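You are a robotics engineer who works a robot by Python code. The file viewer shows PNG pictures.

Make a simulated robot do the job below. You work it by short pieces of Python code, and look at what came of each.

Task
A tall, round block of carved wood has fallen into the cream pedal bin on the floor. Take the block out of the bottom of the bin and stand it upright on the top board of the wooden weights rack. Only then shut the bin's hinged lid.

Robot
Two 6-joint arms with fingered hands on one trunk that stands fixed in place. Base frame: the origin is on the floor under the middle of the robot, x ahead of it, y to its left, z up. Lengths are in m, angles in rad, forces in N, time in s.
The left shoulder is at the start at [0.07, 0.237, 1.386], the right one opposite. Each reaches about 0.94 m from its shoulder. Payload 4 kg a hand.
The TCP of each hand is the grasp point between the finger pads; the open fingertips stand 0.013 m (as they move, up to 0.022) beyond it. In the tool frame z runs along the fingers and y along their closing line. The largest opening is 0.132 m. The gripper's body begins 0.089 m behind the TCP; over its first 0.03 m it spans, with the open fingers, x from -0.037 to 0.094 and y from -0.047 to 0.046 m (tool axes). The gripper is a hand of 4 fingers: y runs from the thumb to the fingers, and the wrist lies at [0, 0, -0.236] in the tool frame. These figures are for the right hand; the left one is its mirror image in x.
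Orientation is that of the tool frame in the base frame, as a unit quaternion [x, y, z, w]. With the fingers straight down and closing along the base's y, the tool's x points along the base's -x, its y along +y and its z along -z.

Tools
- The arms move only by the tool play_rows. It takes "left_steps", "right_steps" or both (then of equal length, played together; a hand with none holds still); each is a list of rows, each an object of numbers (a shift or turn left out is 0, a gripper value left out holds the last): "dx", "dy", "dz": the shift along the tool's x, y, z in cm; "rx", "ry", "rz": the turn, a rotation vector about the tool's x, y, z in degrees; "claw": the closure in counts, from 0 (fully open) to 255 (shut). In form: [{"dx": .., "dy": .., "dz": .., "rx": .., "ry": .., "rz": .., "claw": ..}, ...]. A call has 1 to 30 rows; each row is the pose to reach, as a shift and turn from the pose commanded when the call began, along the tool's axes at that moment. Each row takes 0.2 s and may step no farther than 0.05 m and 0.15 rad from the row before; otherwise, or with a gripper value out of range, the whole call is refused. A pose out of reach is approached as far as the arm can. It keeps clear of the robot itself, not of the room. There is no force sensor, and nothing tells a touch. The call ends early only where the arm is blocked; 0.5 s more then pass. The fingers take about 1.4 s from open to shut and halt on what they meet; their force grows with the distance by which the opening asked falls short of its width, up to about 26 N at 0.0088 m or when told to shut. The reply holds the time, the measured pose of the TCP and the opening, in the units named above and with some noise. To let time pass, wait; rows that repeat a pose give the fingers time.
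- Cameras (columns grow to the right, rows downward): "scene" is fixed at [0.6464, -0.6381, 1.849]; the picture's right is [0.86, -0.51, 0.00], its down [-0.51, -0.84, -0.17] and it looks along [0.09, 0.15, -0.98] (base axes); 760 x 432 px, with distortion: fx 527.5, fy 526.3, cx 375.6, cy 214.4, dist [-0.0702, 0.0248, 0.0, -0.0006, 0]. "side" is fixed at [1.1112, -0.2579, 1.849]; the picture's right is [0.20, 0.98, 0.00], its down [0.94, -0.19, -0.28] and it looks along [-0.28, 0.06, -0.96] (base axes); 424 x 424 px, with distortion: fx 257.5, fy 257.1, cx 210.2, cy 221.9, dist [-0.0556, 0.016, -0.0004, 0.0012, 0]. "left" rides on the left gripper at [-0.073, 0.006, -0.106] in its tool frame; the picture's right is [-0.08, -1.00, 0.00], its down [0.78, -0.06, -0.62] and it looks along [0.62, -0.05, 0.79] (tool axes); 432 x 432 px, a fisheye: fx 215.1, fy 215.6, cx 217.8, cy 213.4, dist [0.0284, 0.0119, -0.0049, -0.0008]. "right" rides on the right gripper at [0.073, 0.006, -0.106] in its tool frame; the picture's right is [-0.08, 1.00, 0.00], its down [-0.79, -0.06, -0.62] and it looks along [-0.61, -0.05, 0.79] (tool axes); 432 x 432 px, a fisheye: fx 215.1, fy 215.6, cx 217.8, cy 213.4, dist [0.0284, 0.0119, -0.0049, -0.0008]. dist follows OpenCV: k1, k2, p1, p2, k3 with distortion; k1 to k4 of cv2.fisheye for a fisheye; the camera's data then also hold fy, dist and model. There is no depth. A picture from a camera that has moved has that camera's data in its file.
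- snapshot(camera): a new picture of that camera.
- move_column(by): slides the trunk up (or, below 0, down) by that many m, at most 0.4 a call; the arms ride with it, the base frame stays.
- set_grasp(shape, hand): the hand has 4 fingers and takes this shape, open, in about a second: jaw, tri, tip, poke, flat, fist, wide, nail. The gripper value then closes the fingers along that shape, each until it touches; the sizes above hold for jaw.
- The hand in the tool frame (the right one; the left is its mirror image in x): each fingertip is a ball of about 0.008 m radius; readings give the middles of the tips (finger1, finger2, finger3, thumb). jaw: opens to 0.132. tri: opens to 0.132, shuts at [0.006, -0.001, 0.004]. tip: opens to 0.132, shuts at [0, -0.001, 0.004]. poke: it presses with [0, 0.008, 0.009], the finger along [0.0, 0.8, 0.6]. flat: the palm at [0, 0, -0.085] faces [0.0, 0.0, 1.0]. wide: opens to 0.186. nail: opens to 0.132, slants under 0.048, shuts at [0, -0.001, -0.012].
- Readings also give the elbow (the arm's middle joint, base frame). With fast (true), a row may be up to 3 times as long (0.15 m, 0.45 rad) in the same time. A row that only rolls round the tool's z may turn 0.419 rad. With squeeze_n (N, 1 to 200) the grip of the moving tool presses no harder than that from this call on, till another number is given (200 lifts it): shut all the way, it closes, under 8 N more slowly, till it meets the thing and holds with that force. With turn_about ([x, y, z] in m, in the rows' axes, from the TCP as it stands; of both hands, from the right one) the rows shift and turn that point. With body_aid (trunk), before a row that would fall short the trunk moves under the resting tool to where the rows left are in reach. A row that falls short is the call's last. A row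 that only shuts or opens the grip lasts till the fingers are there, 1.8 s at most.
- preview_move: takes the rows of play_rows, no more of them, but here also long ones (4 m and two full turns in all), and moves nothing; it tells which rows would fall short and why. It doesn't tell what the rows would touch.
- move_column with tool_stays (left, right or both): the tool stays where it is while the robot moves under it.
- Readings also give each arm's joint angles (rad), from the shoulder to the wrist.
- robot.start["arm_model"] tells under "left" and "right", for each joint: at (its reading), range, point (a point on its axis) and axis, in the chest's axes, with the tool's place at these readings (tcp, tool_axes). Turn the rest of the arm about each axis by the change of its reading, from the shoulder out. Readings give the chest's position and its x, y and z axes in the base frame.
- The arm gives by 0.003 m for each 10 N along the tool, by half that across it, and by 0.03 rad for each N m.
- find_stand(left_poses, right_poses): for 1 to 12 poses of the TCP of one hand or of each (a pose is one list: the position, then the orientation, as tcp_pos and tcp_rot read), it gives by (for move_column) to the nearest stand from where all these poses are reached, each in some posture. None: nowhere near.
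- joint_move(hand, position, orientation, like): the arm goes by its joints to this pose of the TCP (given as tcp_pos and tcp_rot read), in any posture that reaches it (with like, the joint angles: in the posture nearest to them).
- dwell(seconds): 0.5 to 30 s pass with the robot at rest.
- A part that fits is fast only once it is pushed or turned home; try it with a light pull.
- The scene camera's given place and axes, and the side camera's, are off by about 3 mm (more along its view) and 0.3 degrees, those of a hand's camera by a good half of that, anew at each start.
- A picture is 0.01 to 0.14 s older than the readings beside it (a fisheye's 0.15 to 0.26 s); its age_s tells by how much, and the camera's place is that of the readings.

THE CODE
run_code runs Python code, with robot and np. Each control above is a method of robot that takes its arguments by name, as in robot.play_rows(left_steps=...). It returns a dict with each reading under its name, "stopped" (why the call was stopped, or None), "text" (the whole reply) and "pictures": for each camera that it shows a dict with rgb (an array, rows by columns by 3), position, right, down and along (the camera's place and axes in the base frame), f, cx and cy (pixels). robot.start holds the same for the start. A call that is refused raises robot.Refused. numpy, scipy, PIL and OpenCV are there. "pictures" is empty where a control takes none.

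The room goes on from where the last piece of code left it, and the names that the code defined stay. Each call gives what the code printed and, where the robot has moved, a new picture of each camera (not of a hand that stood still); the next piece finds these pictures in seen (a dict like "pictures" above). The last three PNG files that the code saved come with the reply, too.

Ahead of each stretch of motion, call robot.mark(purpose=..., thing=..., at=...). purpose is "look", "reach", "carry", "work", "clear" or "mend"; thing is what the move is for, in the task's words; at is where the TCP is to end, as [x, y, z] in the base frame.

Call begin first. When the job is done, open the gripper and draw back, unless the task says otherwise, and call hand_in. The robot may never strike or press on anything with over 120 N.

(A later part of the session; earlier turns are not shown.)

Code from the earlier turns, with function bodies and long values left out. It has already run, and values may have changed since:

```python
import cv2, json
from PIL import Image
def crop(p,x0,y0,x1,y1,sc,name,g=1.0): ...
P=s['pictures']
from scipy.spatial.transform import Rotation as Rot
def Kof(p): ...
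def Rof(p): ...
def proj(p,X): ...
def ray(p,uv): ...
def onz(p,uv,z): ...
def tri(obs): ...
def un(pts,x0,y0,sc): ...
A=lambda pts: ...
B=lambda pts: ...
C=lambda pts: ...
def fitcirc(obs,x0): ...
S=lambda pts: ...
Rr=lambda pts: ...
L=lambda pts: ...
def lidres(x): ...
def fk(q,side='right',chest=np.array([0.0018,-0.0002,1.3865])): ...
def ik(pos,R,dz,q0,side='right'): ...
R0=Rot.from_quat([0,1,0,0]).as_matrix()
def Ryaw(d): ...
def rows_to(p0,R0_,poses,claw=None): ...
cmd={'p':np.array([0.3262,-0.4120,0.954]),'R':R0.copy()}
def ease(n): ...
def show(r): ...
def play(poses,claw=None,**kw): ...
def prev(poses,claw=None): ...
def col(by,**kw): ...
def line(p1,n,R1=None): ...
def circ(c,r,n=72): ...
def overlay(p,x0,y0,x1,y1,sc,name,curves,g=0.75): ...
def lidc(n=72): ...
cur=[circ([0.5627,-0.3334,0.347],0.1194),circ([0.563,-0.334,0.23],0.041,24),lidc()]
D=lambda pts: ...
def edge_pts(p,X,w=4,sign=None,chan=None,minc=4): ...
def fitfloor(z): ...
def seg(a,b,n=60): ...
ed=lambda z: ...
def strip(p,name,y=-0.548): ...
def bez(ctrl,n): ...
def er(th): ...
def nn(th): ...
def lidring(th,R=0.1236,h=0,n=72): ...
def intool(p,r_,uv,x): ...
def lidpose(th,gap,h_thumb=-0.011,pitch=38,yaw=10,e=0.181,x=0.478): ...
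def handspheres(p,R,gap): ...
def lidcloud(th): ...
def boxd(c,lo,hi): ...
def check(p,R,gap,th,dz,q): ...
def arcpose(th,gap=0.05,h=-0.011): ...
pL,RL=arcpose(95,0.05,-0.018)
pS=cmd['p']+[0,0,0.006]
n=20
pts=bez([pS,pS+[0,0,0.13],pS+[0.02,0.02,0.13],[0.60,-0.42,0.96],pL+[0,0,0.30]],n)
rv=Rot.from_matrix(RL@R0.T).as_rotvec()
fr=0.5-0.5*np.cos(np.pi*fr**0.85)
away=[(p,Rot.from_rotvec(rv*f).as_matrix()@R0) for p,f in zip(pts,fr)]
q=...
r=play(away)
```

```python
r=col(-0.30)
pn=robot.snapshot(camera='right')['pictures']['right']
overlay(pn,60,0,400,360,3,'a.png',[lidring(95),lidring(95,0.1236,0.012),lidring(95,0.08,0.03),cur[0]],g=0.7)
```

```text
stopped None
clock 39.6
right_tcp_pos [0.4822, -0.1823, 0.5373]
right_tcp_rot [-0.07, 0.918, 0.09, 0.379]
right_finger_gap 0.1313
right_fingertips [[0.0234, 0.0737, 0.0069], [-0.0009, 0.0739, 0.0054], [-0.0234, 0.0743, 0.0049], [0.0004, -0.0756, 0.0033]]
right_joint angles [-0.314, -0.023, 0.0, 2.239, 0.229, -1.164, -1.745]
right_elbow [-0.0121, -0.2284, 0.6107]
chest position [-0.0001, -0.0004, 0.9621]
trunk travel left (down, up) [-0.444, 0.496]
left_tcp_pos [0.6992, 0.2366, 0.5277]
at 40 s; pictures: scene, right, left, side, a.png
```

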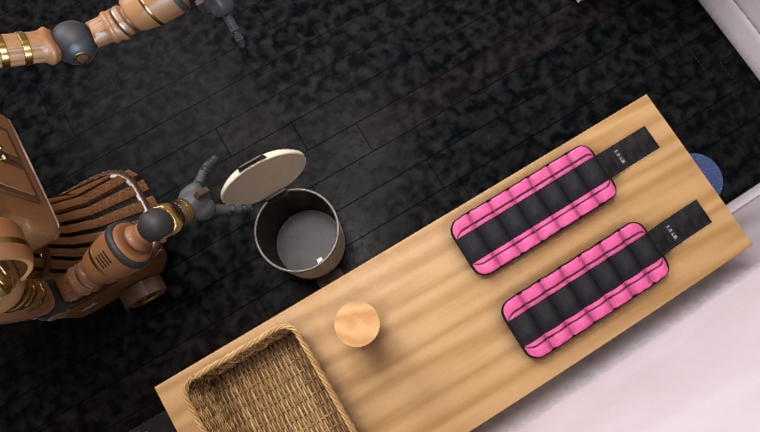

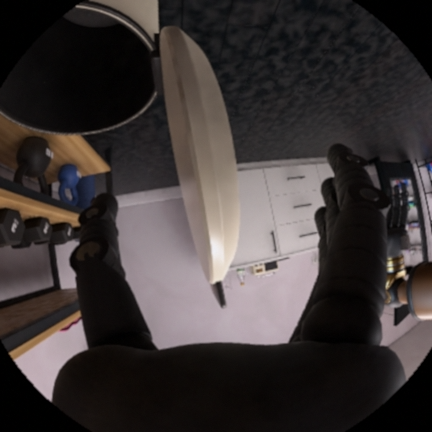

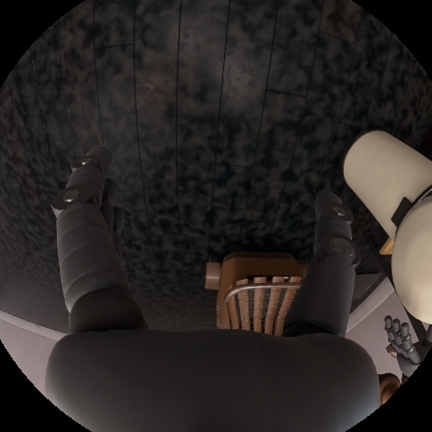

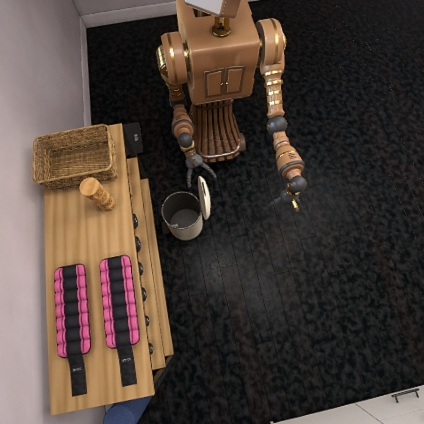

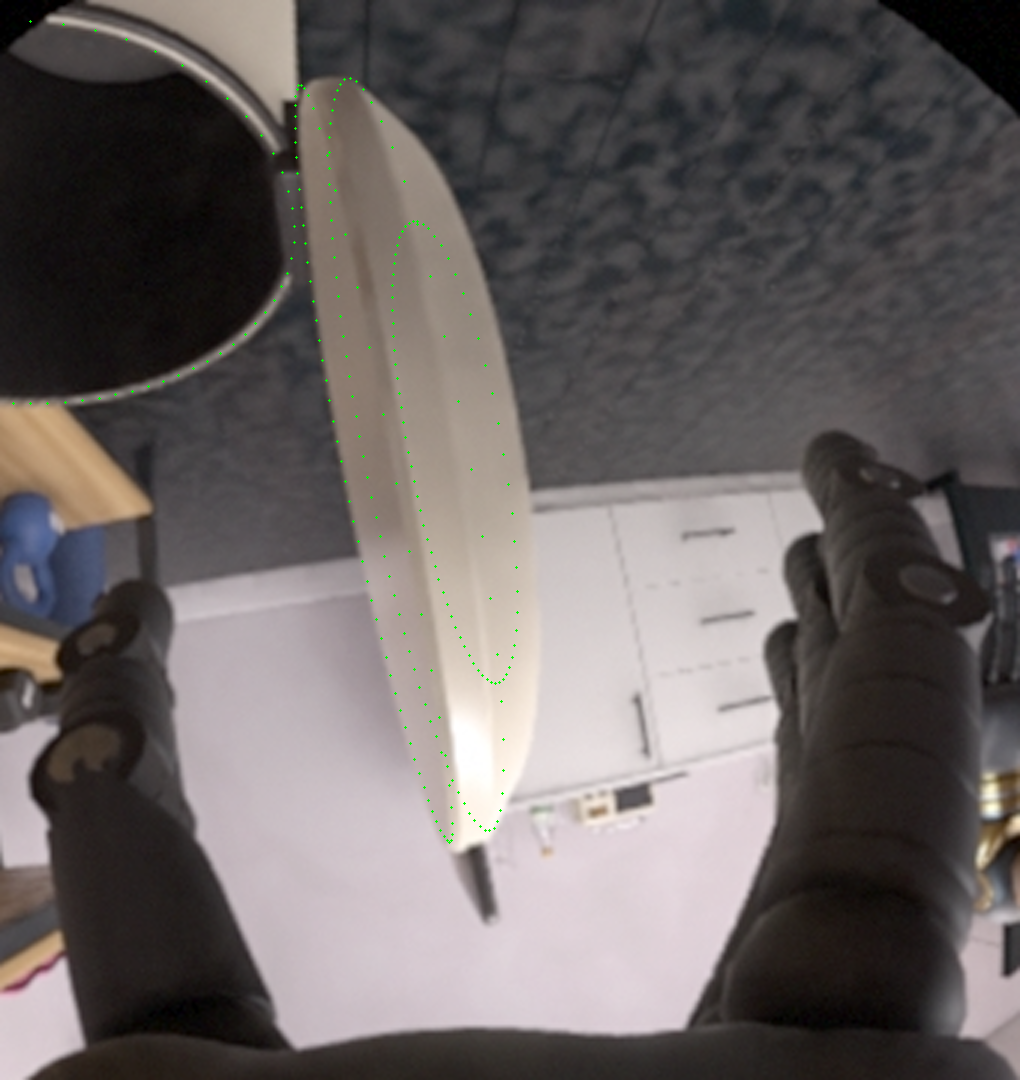

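```python
G=0.056; CL=255*(1-G/0.132)
off=np.array([-0.0015,-0.001,-0.001])
ths=95-(95-58)*ease(8)
ps=[(cmd['p'],cmd['R'])]
for th in ths:
    p,R=arcpose(th,G,np.interp(th,[80,95],[-0.011,-0.018])); ps.append((p-off,R))
prev(ps)
pe,Re=arcpose(9,G)
robot.mark(purpose='work',thing="the bin's hinged lid",at=[float(v) for v in np.round(pe,3)])
r=play(ps,claw=[CL]*len(ps),squeeze_n=10)
pn=robot.snapshot(camera='right')['pictures']['right']
overlay(pn,60,0,400,360,3,'a.png',[lidring(58),lidring(58,0.1236,0.012),lidring(58,0.08,0.03),cur[0]],g=0.7)
```

```text
every row is in reach
right fingertips at the last pose, as now bent (base frame): [[0.49, -0.205, 0.522], [0.504, -0.214, 0.538], [0.519, -0.224, 0.553], [0.474, -0.35, 0.482]]
clock: 44.3
left_tcp_pos: [0.6991, 0.2366, 0.5274]
left_tcp_rot: [0.0, 1.0, 0.0, 0.0]
left_finger_gap: 0.1319
left_shape: jaw
left_fingertips: [[-0.0226, 0.0743, 0.0054], [0.0003, 0.075, 0.0049], [0.0232, 0.074, 0.0046], [-0.0001, -0.076, 0.0042]]
left_joint angles: [0.834, 0.0, 0.0, 0.887, 0.0, -1.
stopped None
clock 44.3
right_tcp_pos [0.4867, -0.2822, 0.5125]
right_tcp_rot [0.162, 0.898, 0.142, 0.385]
right_finger_gap 0.0564
right_fingertips [[0.0237, 0.0353, 0.0046], [0.0001, 0.0362, 0.0049], [-0.0231, 0.0362, 0.005], [-0.0001, -0.0383, 0.0029]]
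right_joint angles [-0.382, 0.393, 0.0, 2.155, 0.328, -0.888, -0.984]
right_elbow [-0.0237, -0.3732, 0.6435]
chest position [-0.0002, -0.0005, 0.9621]
trunk travel left (down, up) [-0.444, 0.496]
left_tcp_pos [0.6991, 0.2366, 0.5274]
at 44 s; pictures: scene, right, side, a.png
```

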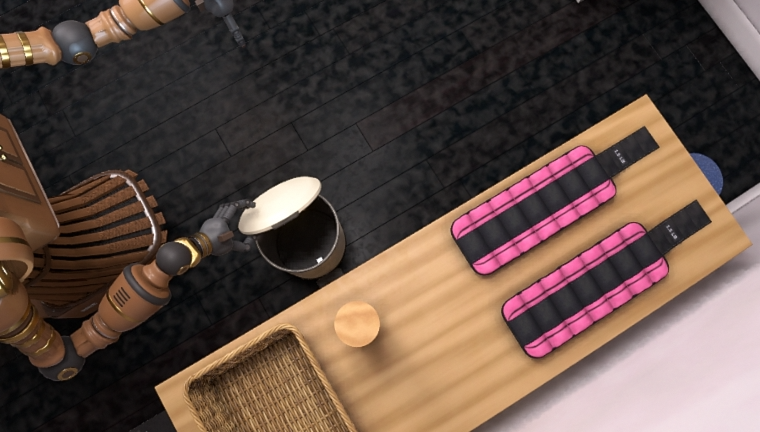

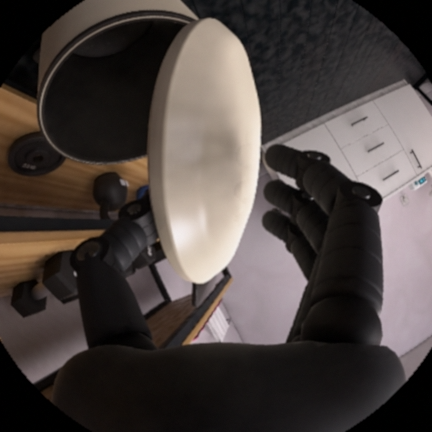

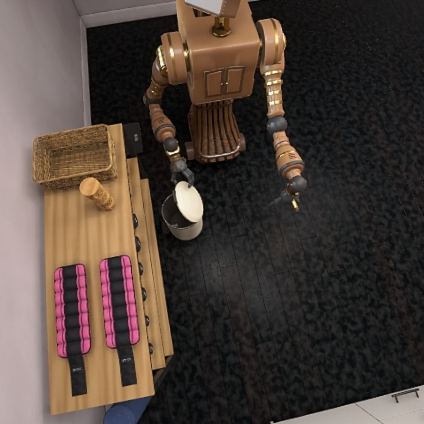

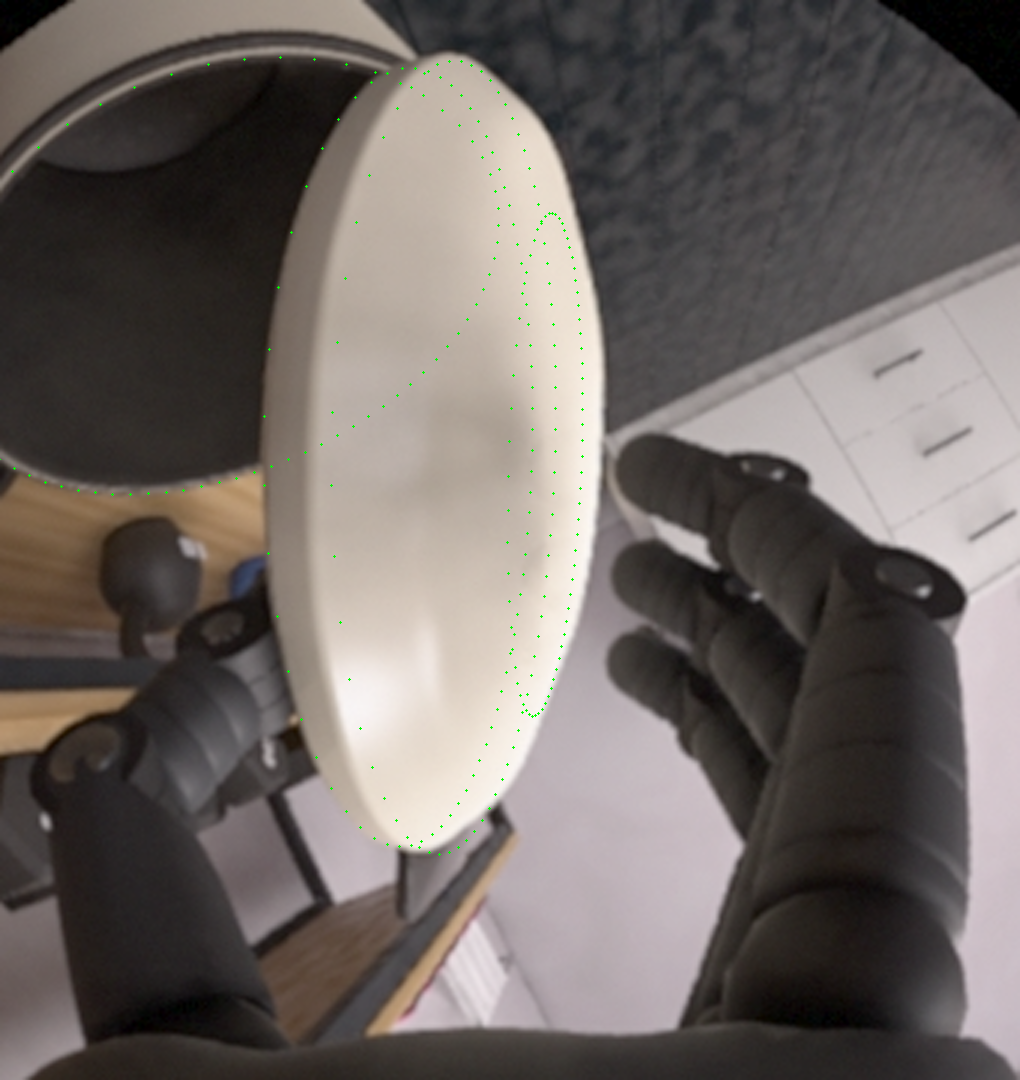

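```python
G=0.062; CL=255*(1-G/0.132)
ths=58-(58-8.5)*ease(10)
ps=[]
for th in ths:
    p,R=arcpose(th,np.interp(th,[40,58],[G,0.056])); ps.append((p-off,R))
p,R=arcpose(8.5,G); print(check(p,R,G,9,-0.425,r['right_joint angles'])[3])
prev(ps)
r=play(ps,claw=[CL]*len(ps))
pn=robot.snapshot(camera='right')['pictures']['right']
overlay(pn,0,0,400,360,2.6,'a.png',[lidring(9),lidring(9,0.1236,0.012),cur[0]],g=0.7)
```

```text
{'lid-thumb': 1, 'bin': 12, 'rack': 69, 'block': 327, 'lid-f1': 9, 'lid-f2': 10, 'lid-f3': 12, 'lid-body': 53}
every row is in reach
right fingertips at the last pose, as now bent (base frame): [[0.516, -0.348, 0.42], [0.522, -0.37, 0.423], [0.528, -0.392, 0.426], [0.478, -0.39, 0.367]]
clock: 46.8
left_tcp_pos: [0.6991, 0.237, 0.5274]
left_tcp_rot: [0.0, 1.0, 0.0, 0.0]
left_finger_gap: 0.1319
left_shape: jaw
left_fingertips: [[-0.0226, 0.0743, 0.0054], [0.0003, 0.075, 0.0049], [0.0232, 0.074, 0.0046], [-0.0001, -0.076, 0.0042]]
left_joint angles: [0.834, 0.002, 0.0, 0.887, 0.002, 
stopped None
clock 46.8
right_tcp_pos [0.4977, -0.3816, 0.3982]
right_tcp_rot [0.526, 0.728, 0.304, 0.318]
right_finger_gap 0.0619
right_fingertips [[0.0221, 0.0388, 0.0054], [-0.0002, 0.0374, 0.0049], [-0.0229, 0.0372, 0.0055], [-0.0005, -0.0417, 0.0044]]
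right_joint angles [-0.358, 0.503, 0.0, 1.682, 0.653, -0.408, -0.389]
right_elbow [-0.0109, -0.4099, 0.6587]
chest position [-0.0006, -0.0006, 0.9621]
trunk travel left (down, up) [-0.444, 0.496]
left_tcp_pos [0.6991, 0.237, 0.5274]
at 47 s; pictures: scene, right, side, a.png
```

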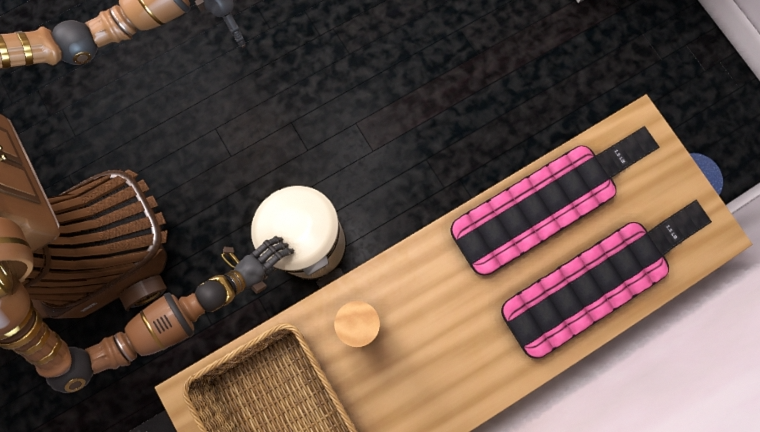

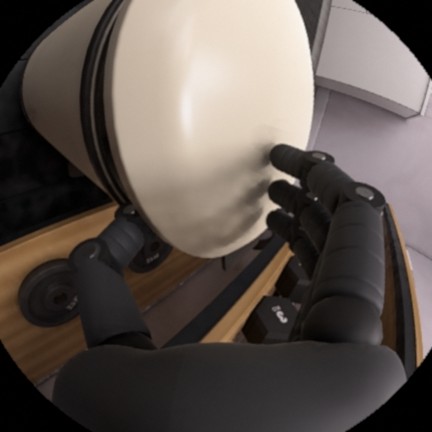

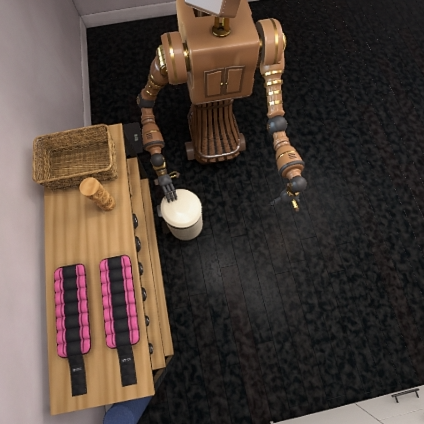

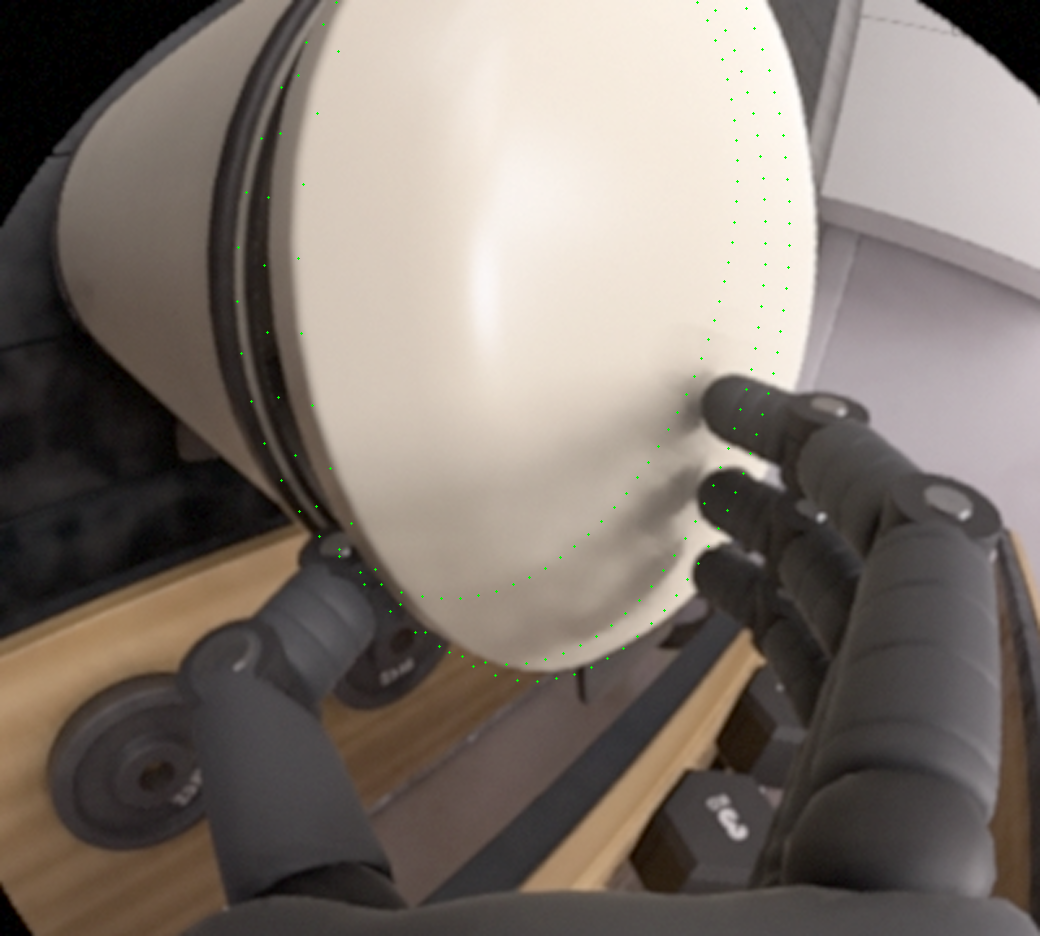

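```python
p0=cmd['p'].copy(); Rc=cmd['R'].copy()
dl=[[-0.004,0,-0.001],[-0.012,-0.001,-0.003],[-0.022,-0.002,-0.004],[-0.033,-0.003,-0.004],[-0.045,-0.003,-0.003],[-0.058,-0.001,0.004],[-0.071,0.006,0.02],[-0.081,0.016,0.045],[-0.087,0.027,0.072],[-0.09,0.035,0.092],[-0.091,0.038,0.10]]
ps=[(p0+np.array(d_),Rc) for d_ in dl]
cl=[CL]*5+[110,70,30,0,0,0]
q=r['right_joint angles']
for (p,R),c in zip(ps,cl):
    q,e,pp,d=check(p+off,R,0.132*(1-c/255),0,-0.425,q); print(p,q,round(e,4),pp[3],d)
prev(ps)
```

```text
[ 0.495 -0.38   0.398] [-0.373  0.511  0.     1.692  0.649 -0.404 -0.376] 0.0 [-0.013 -0.412  0.659] {'lid-thumb': -5, 'bin': 10, 'rack': 69, 'block': 329, 'lid-f1': 30, 'lid-f2': 34, 'lid-f3': 39, 'lid-body': 77}
[ 0.487 -0.381  0.396] [-0.394  0.518  0.     1.699  0.65  -0.387 -0.371] 0.0 [-0.019 -0.414  0.662] {'lid-thumb': -7, 'bin': 7, 'rack': 67, 'block': 333, 'lid-f1': 29, 'lid-f2': 33, 'lid-f3': 38, 'lid-body': 79}
[ 0.477 -0.382  0.395] [-0.423  0.529  0.     1.713  0.645 -0.368 -0.356] 0.0 [-0.027 -0.418  0.667] {'lid-thumb': -6, 'bin': 4, 'rack': 66, 'block': 336, 'lid-f1': 30, 'lid-f2': 33, 'lid-f3': 38, 'lid-body': 83}
[ 0.466 -0.383  0.395] [-0.456  0.543  0.     1.731  0.633 -0.349 -0.331] 0.0 [-0.036 -0.422  0.673] {'lid-thumb': 1, 'bin': 8, 'rack': 64, 'block': 339, 'lid-f1': 31, 'lid-f2': 35, 'lid-f3': 39, 'lid-body': 90}
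[ 0.454 -0.383  0.396] [-0.493  0.558  0.     1.754  0.608 -0.329 -0.293] 0.0 [-0.045 -0.427  0.679] {'lid-thumb': 11, 'bin': 16, 'rack': 63, 'block': 343, 'lid-f1': 34, 'lid-f2': 38, 'lid-f3': 43, 'lid-body': 97}
[ 0.441 -0.381  0.403] [-0.542  0.582  0.     1.8    0.541 -0.318 -0.202] 0.0 [-0.056 -0.434  0.689] {'lid-thumb': 26, 'bin': 31, 'rack': 62, 'block': 343, 'lid-f1': 48, 'lid-f2': 51, 'lid-f3': 56, 'lid-body': 111}
[ 0.428 -0.374  0.419] [-0.601  0.616  0.     1.882  0.41  -0.327 -0.039] 0.0 [-0.068 -0.444  0.703] {'lid-thumb': 43, 'bin': 49, 'rack': 65, 'block': 343, 'lid-f1': 73, 'lid-f2': 75, 'lid-f3': 79, 'lid-body': 130}
[ 0.418 -0.364  0.444] [-0.662  0.668  0.     1.988  0.255 -0.364  0.163] 0.0 [-0.077 -0.459  0.721] {'lid-thumb': 61, 'bin': 68, 'rack': 68, 'block': 339, 'lid-f1': 106, 'lid-f2': 108, 'lid-f3': 111, 'lid-body': 154}
[ 0.412 -0.353  0.471] [-0.71   0.726  0.     2.092  0.134 -0.42   0.335] 0.0 [-0.08  -0.475  0.738] {'lid-thumb': 79, 'bin': 87, 'rack': 72, 'block': 331, 'lid-f1': 139, 'lid-f2': 140, 'lid-f3': 143, 'lid-body': 178}
[ 0.409 -0.345  0.491] [-0.74   0.773  0.     2.164  0.065 -0.466  0.444] 0.0 [-0.078 -0.487  0.751] {'lid-thumb': 93, 'bin': 102, 'rack': 74, 'block': 329, 'lid-f1': 159, 'lid-f2': 160, 'lid-f3': 163, 'lid-body': 196}
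[ 0.408 -0.342  0.499] [-0.75   0.795  0.     2.192  0.04  -0.486  0.487] 0.0 [-0.077 -0.493  0.757] {'lid-thumb': 99, 'bin': 109, 'rack': 73, 'block': 328, 'lid-f1': 167, 'lid-f2': 168, 'lid-f3': 171, 'lid-body': 203}
every row is in reach
right fingertips at the last pose, as now bent (base frame): [[0.427, -0.31, 0.521], [0.432, -0.332, 0.524], [0.438, -0.354, 0.528], [0.386, -0.353, 0.464]]
at 47 s; pictures: scene, side
```

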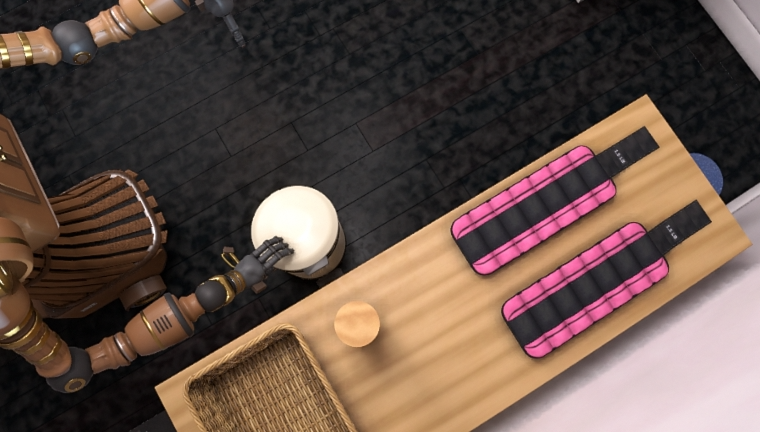

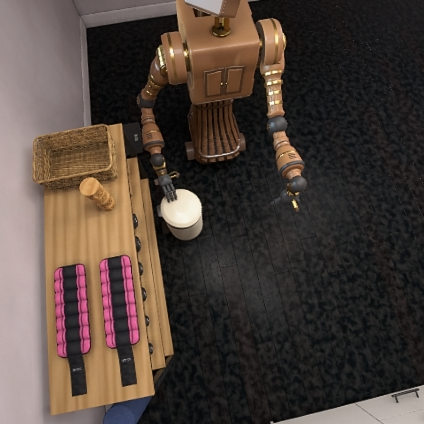

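```python
dl=[[-0.004,0,-0.001],[-0.012,-0.001,-0.002],[-0.022,-0.002,-0.003],[-0.033,-0.003,-0.003],[-0.045,-0.003,-0.002],[-0.058,0.0,0.005],[-0.071,0.011,0.02],[-0.081,0.027,0.045],[-0.087,0.044,0.072],[-0.09,0.056,0.092],[-0.091,0.06,0.10]]
ps=[(p0+np.array(d_),Rc) for d_ in dl]
robot.mark(purpose='clear',thing="the bin's hinged lid",at=[float(v) for v in np.round(ps[-1][0]+off,3)])
r=play(ps,claw=cl)
pn=robot.snapshot(camera='right')['pictures']['right']
overlay(pn,0,0,400,300,2.6,'a.png',[lidring(0),lidring(0,0.1236,0.012)],g=0.7)
```

```text
clock: 49.5
left_tcp_pos: [0.6977, 0.2375, 0.5273]
left_tcp_rot: [0.001, 1.0, 0.0, 0.0]
left_finger_gap: 0.1319
left_shape: jaw
left_fingertips: [[-0.0226, 0.0743, 0.0054], [0.0003, 0.075, 0.0049], [0.0232, 0.074, 0.0046], [-0.0001, -0.076, 0.0042]]
left_joint angles: [0.836, 0.0, 0.0, 0.881, 0.0, -
stopped None
clock 49.5
right_tcp_pos [0.408, -0.321, 0.4997]
right_tcp_rot [0.526, 0.728, 0.303, 0.318]
right_finger_gap 0.1312
right_fingertips [[0.0234, 0.0744, 0.0055], [0.0009, 0.0734, 0.005], [-0.0228, 0.0744, 0.0046], [-0.0001, -0.0748, 0.0037]]
right_joint angles [-0.714, 0.66, 0.0, 2.217, 0.105, -0.543, 0.304]
right_elbow [-0.0885, -0.4584, 0.7321]
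chest position [-0.0002, -0.0005, 0.9621]
trunk travel left (down, up) [-0.444, 0.496]
left_tcp_pos [0.6977, 0.2375, 0.5273]
at 50 s; pictures: scene, right, side, a.png
```

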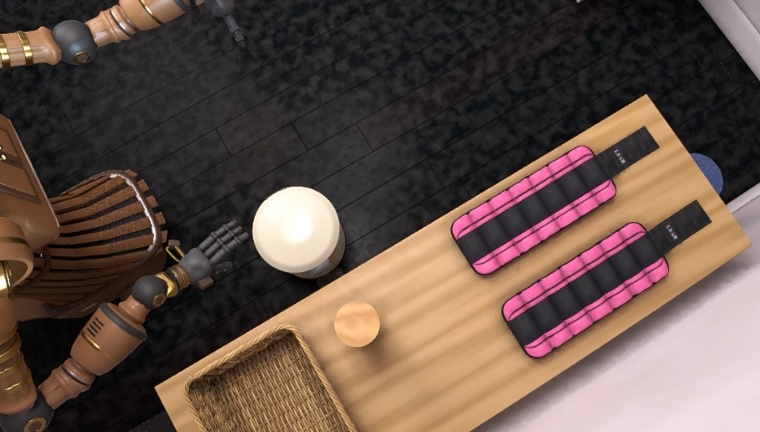

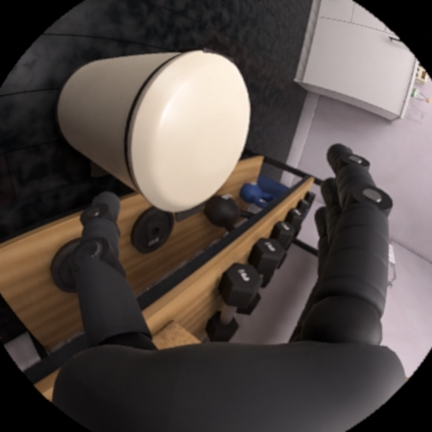

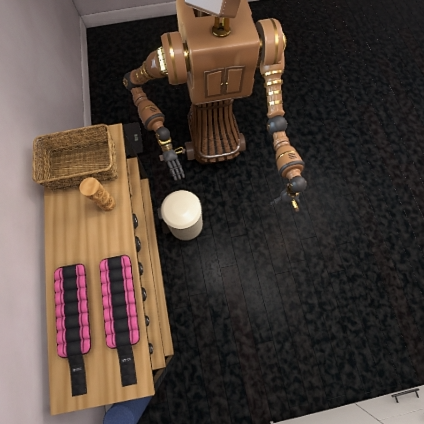

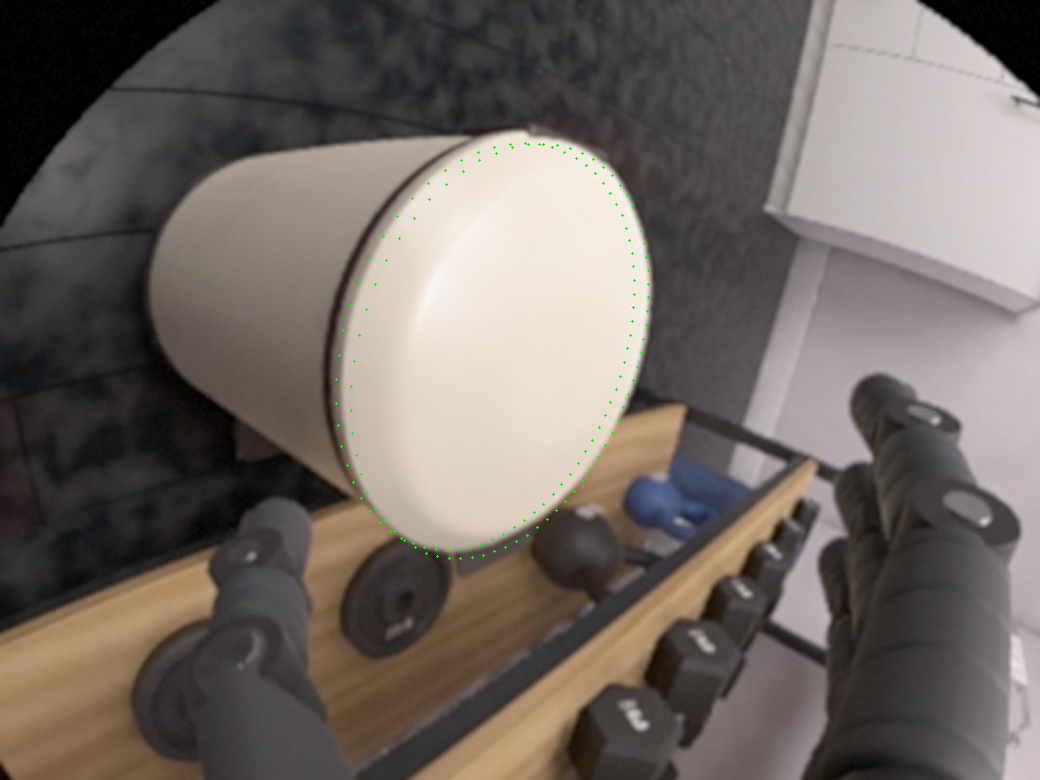

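```python
pl=robot.snapshot(camera='left')['pictures']['left']
overlay(pl,322,110,432,300,5,'a.png',[lidring(0)],g=0.8)
sc=robot.snapshot(camera='scene')['pictures']['scene']; sd=robot.snapshot(camera='side')['pictures']['side']
Image.fromarray(cv2.resize((0.5*sc['rgb']+0.5*P['scene']['rgb']).astype(np.uint8),None,fx=1.6,fy=1.6,interpolation=cv2.INTER_CUBIC)).save('b.png')
overlay(sd,60,160,220,255,6,'c.png',[circ([0.604,-0.648,0.921],0.04,30),circ([0.604,-0.648,0.723],0.037,30),lidring(0)],g=0.9)
```

```text
at 50 s; pictures: a.png, b.png, c.png
```

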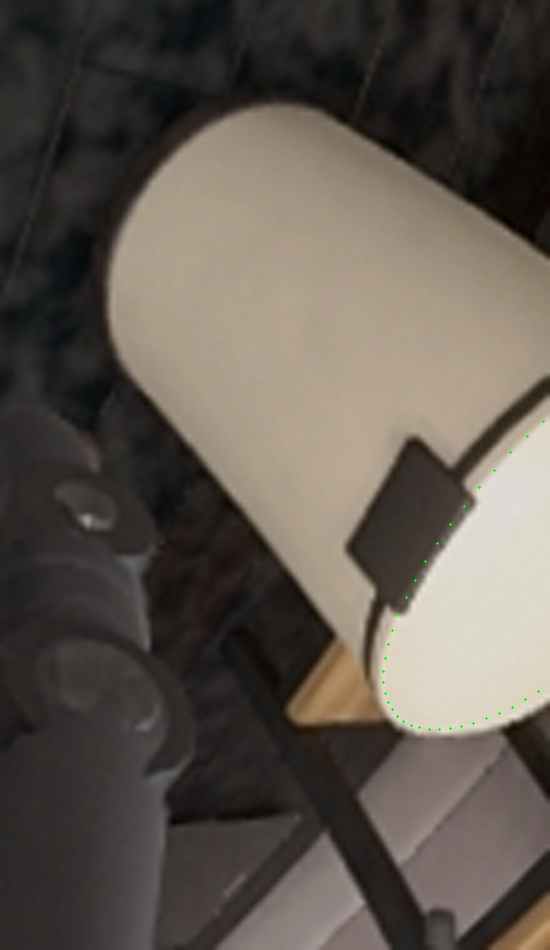

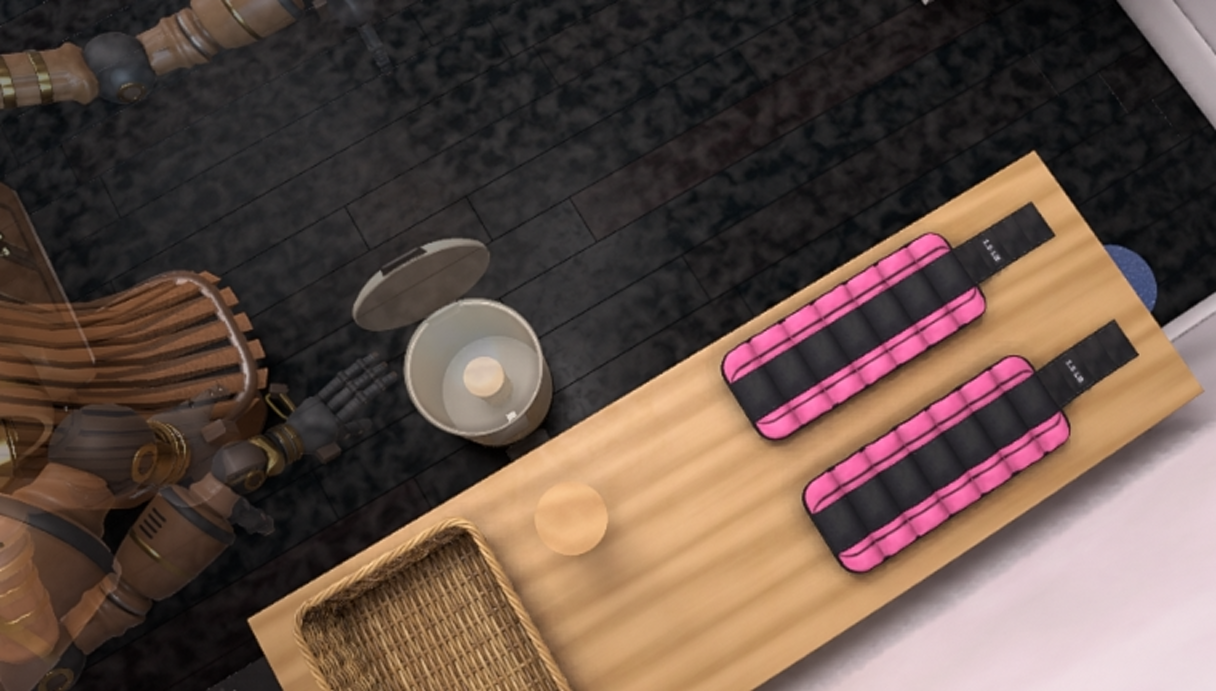

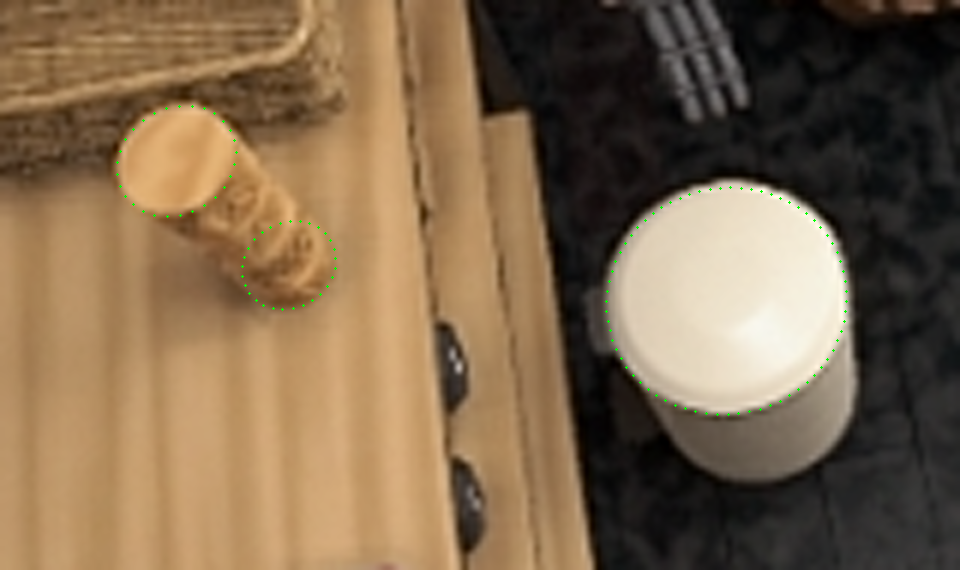

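Request:
hand_in()

```text
Handed in.
```

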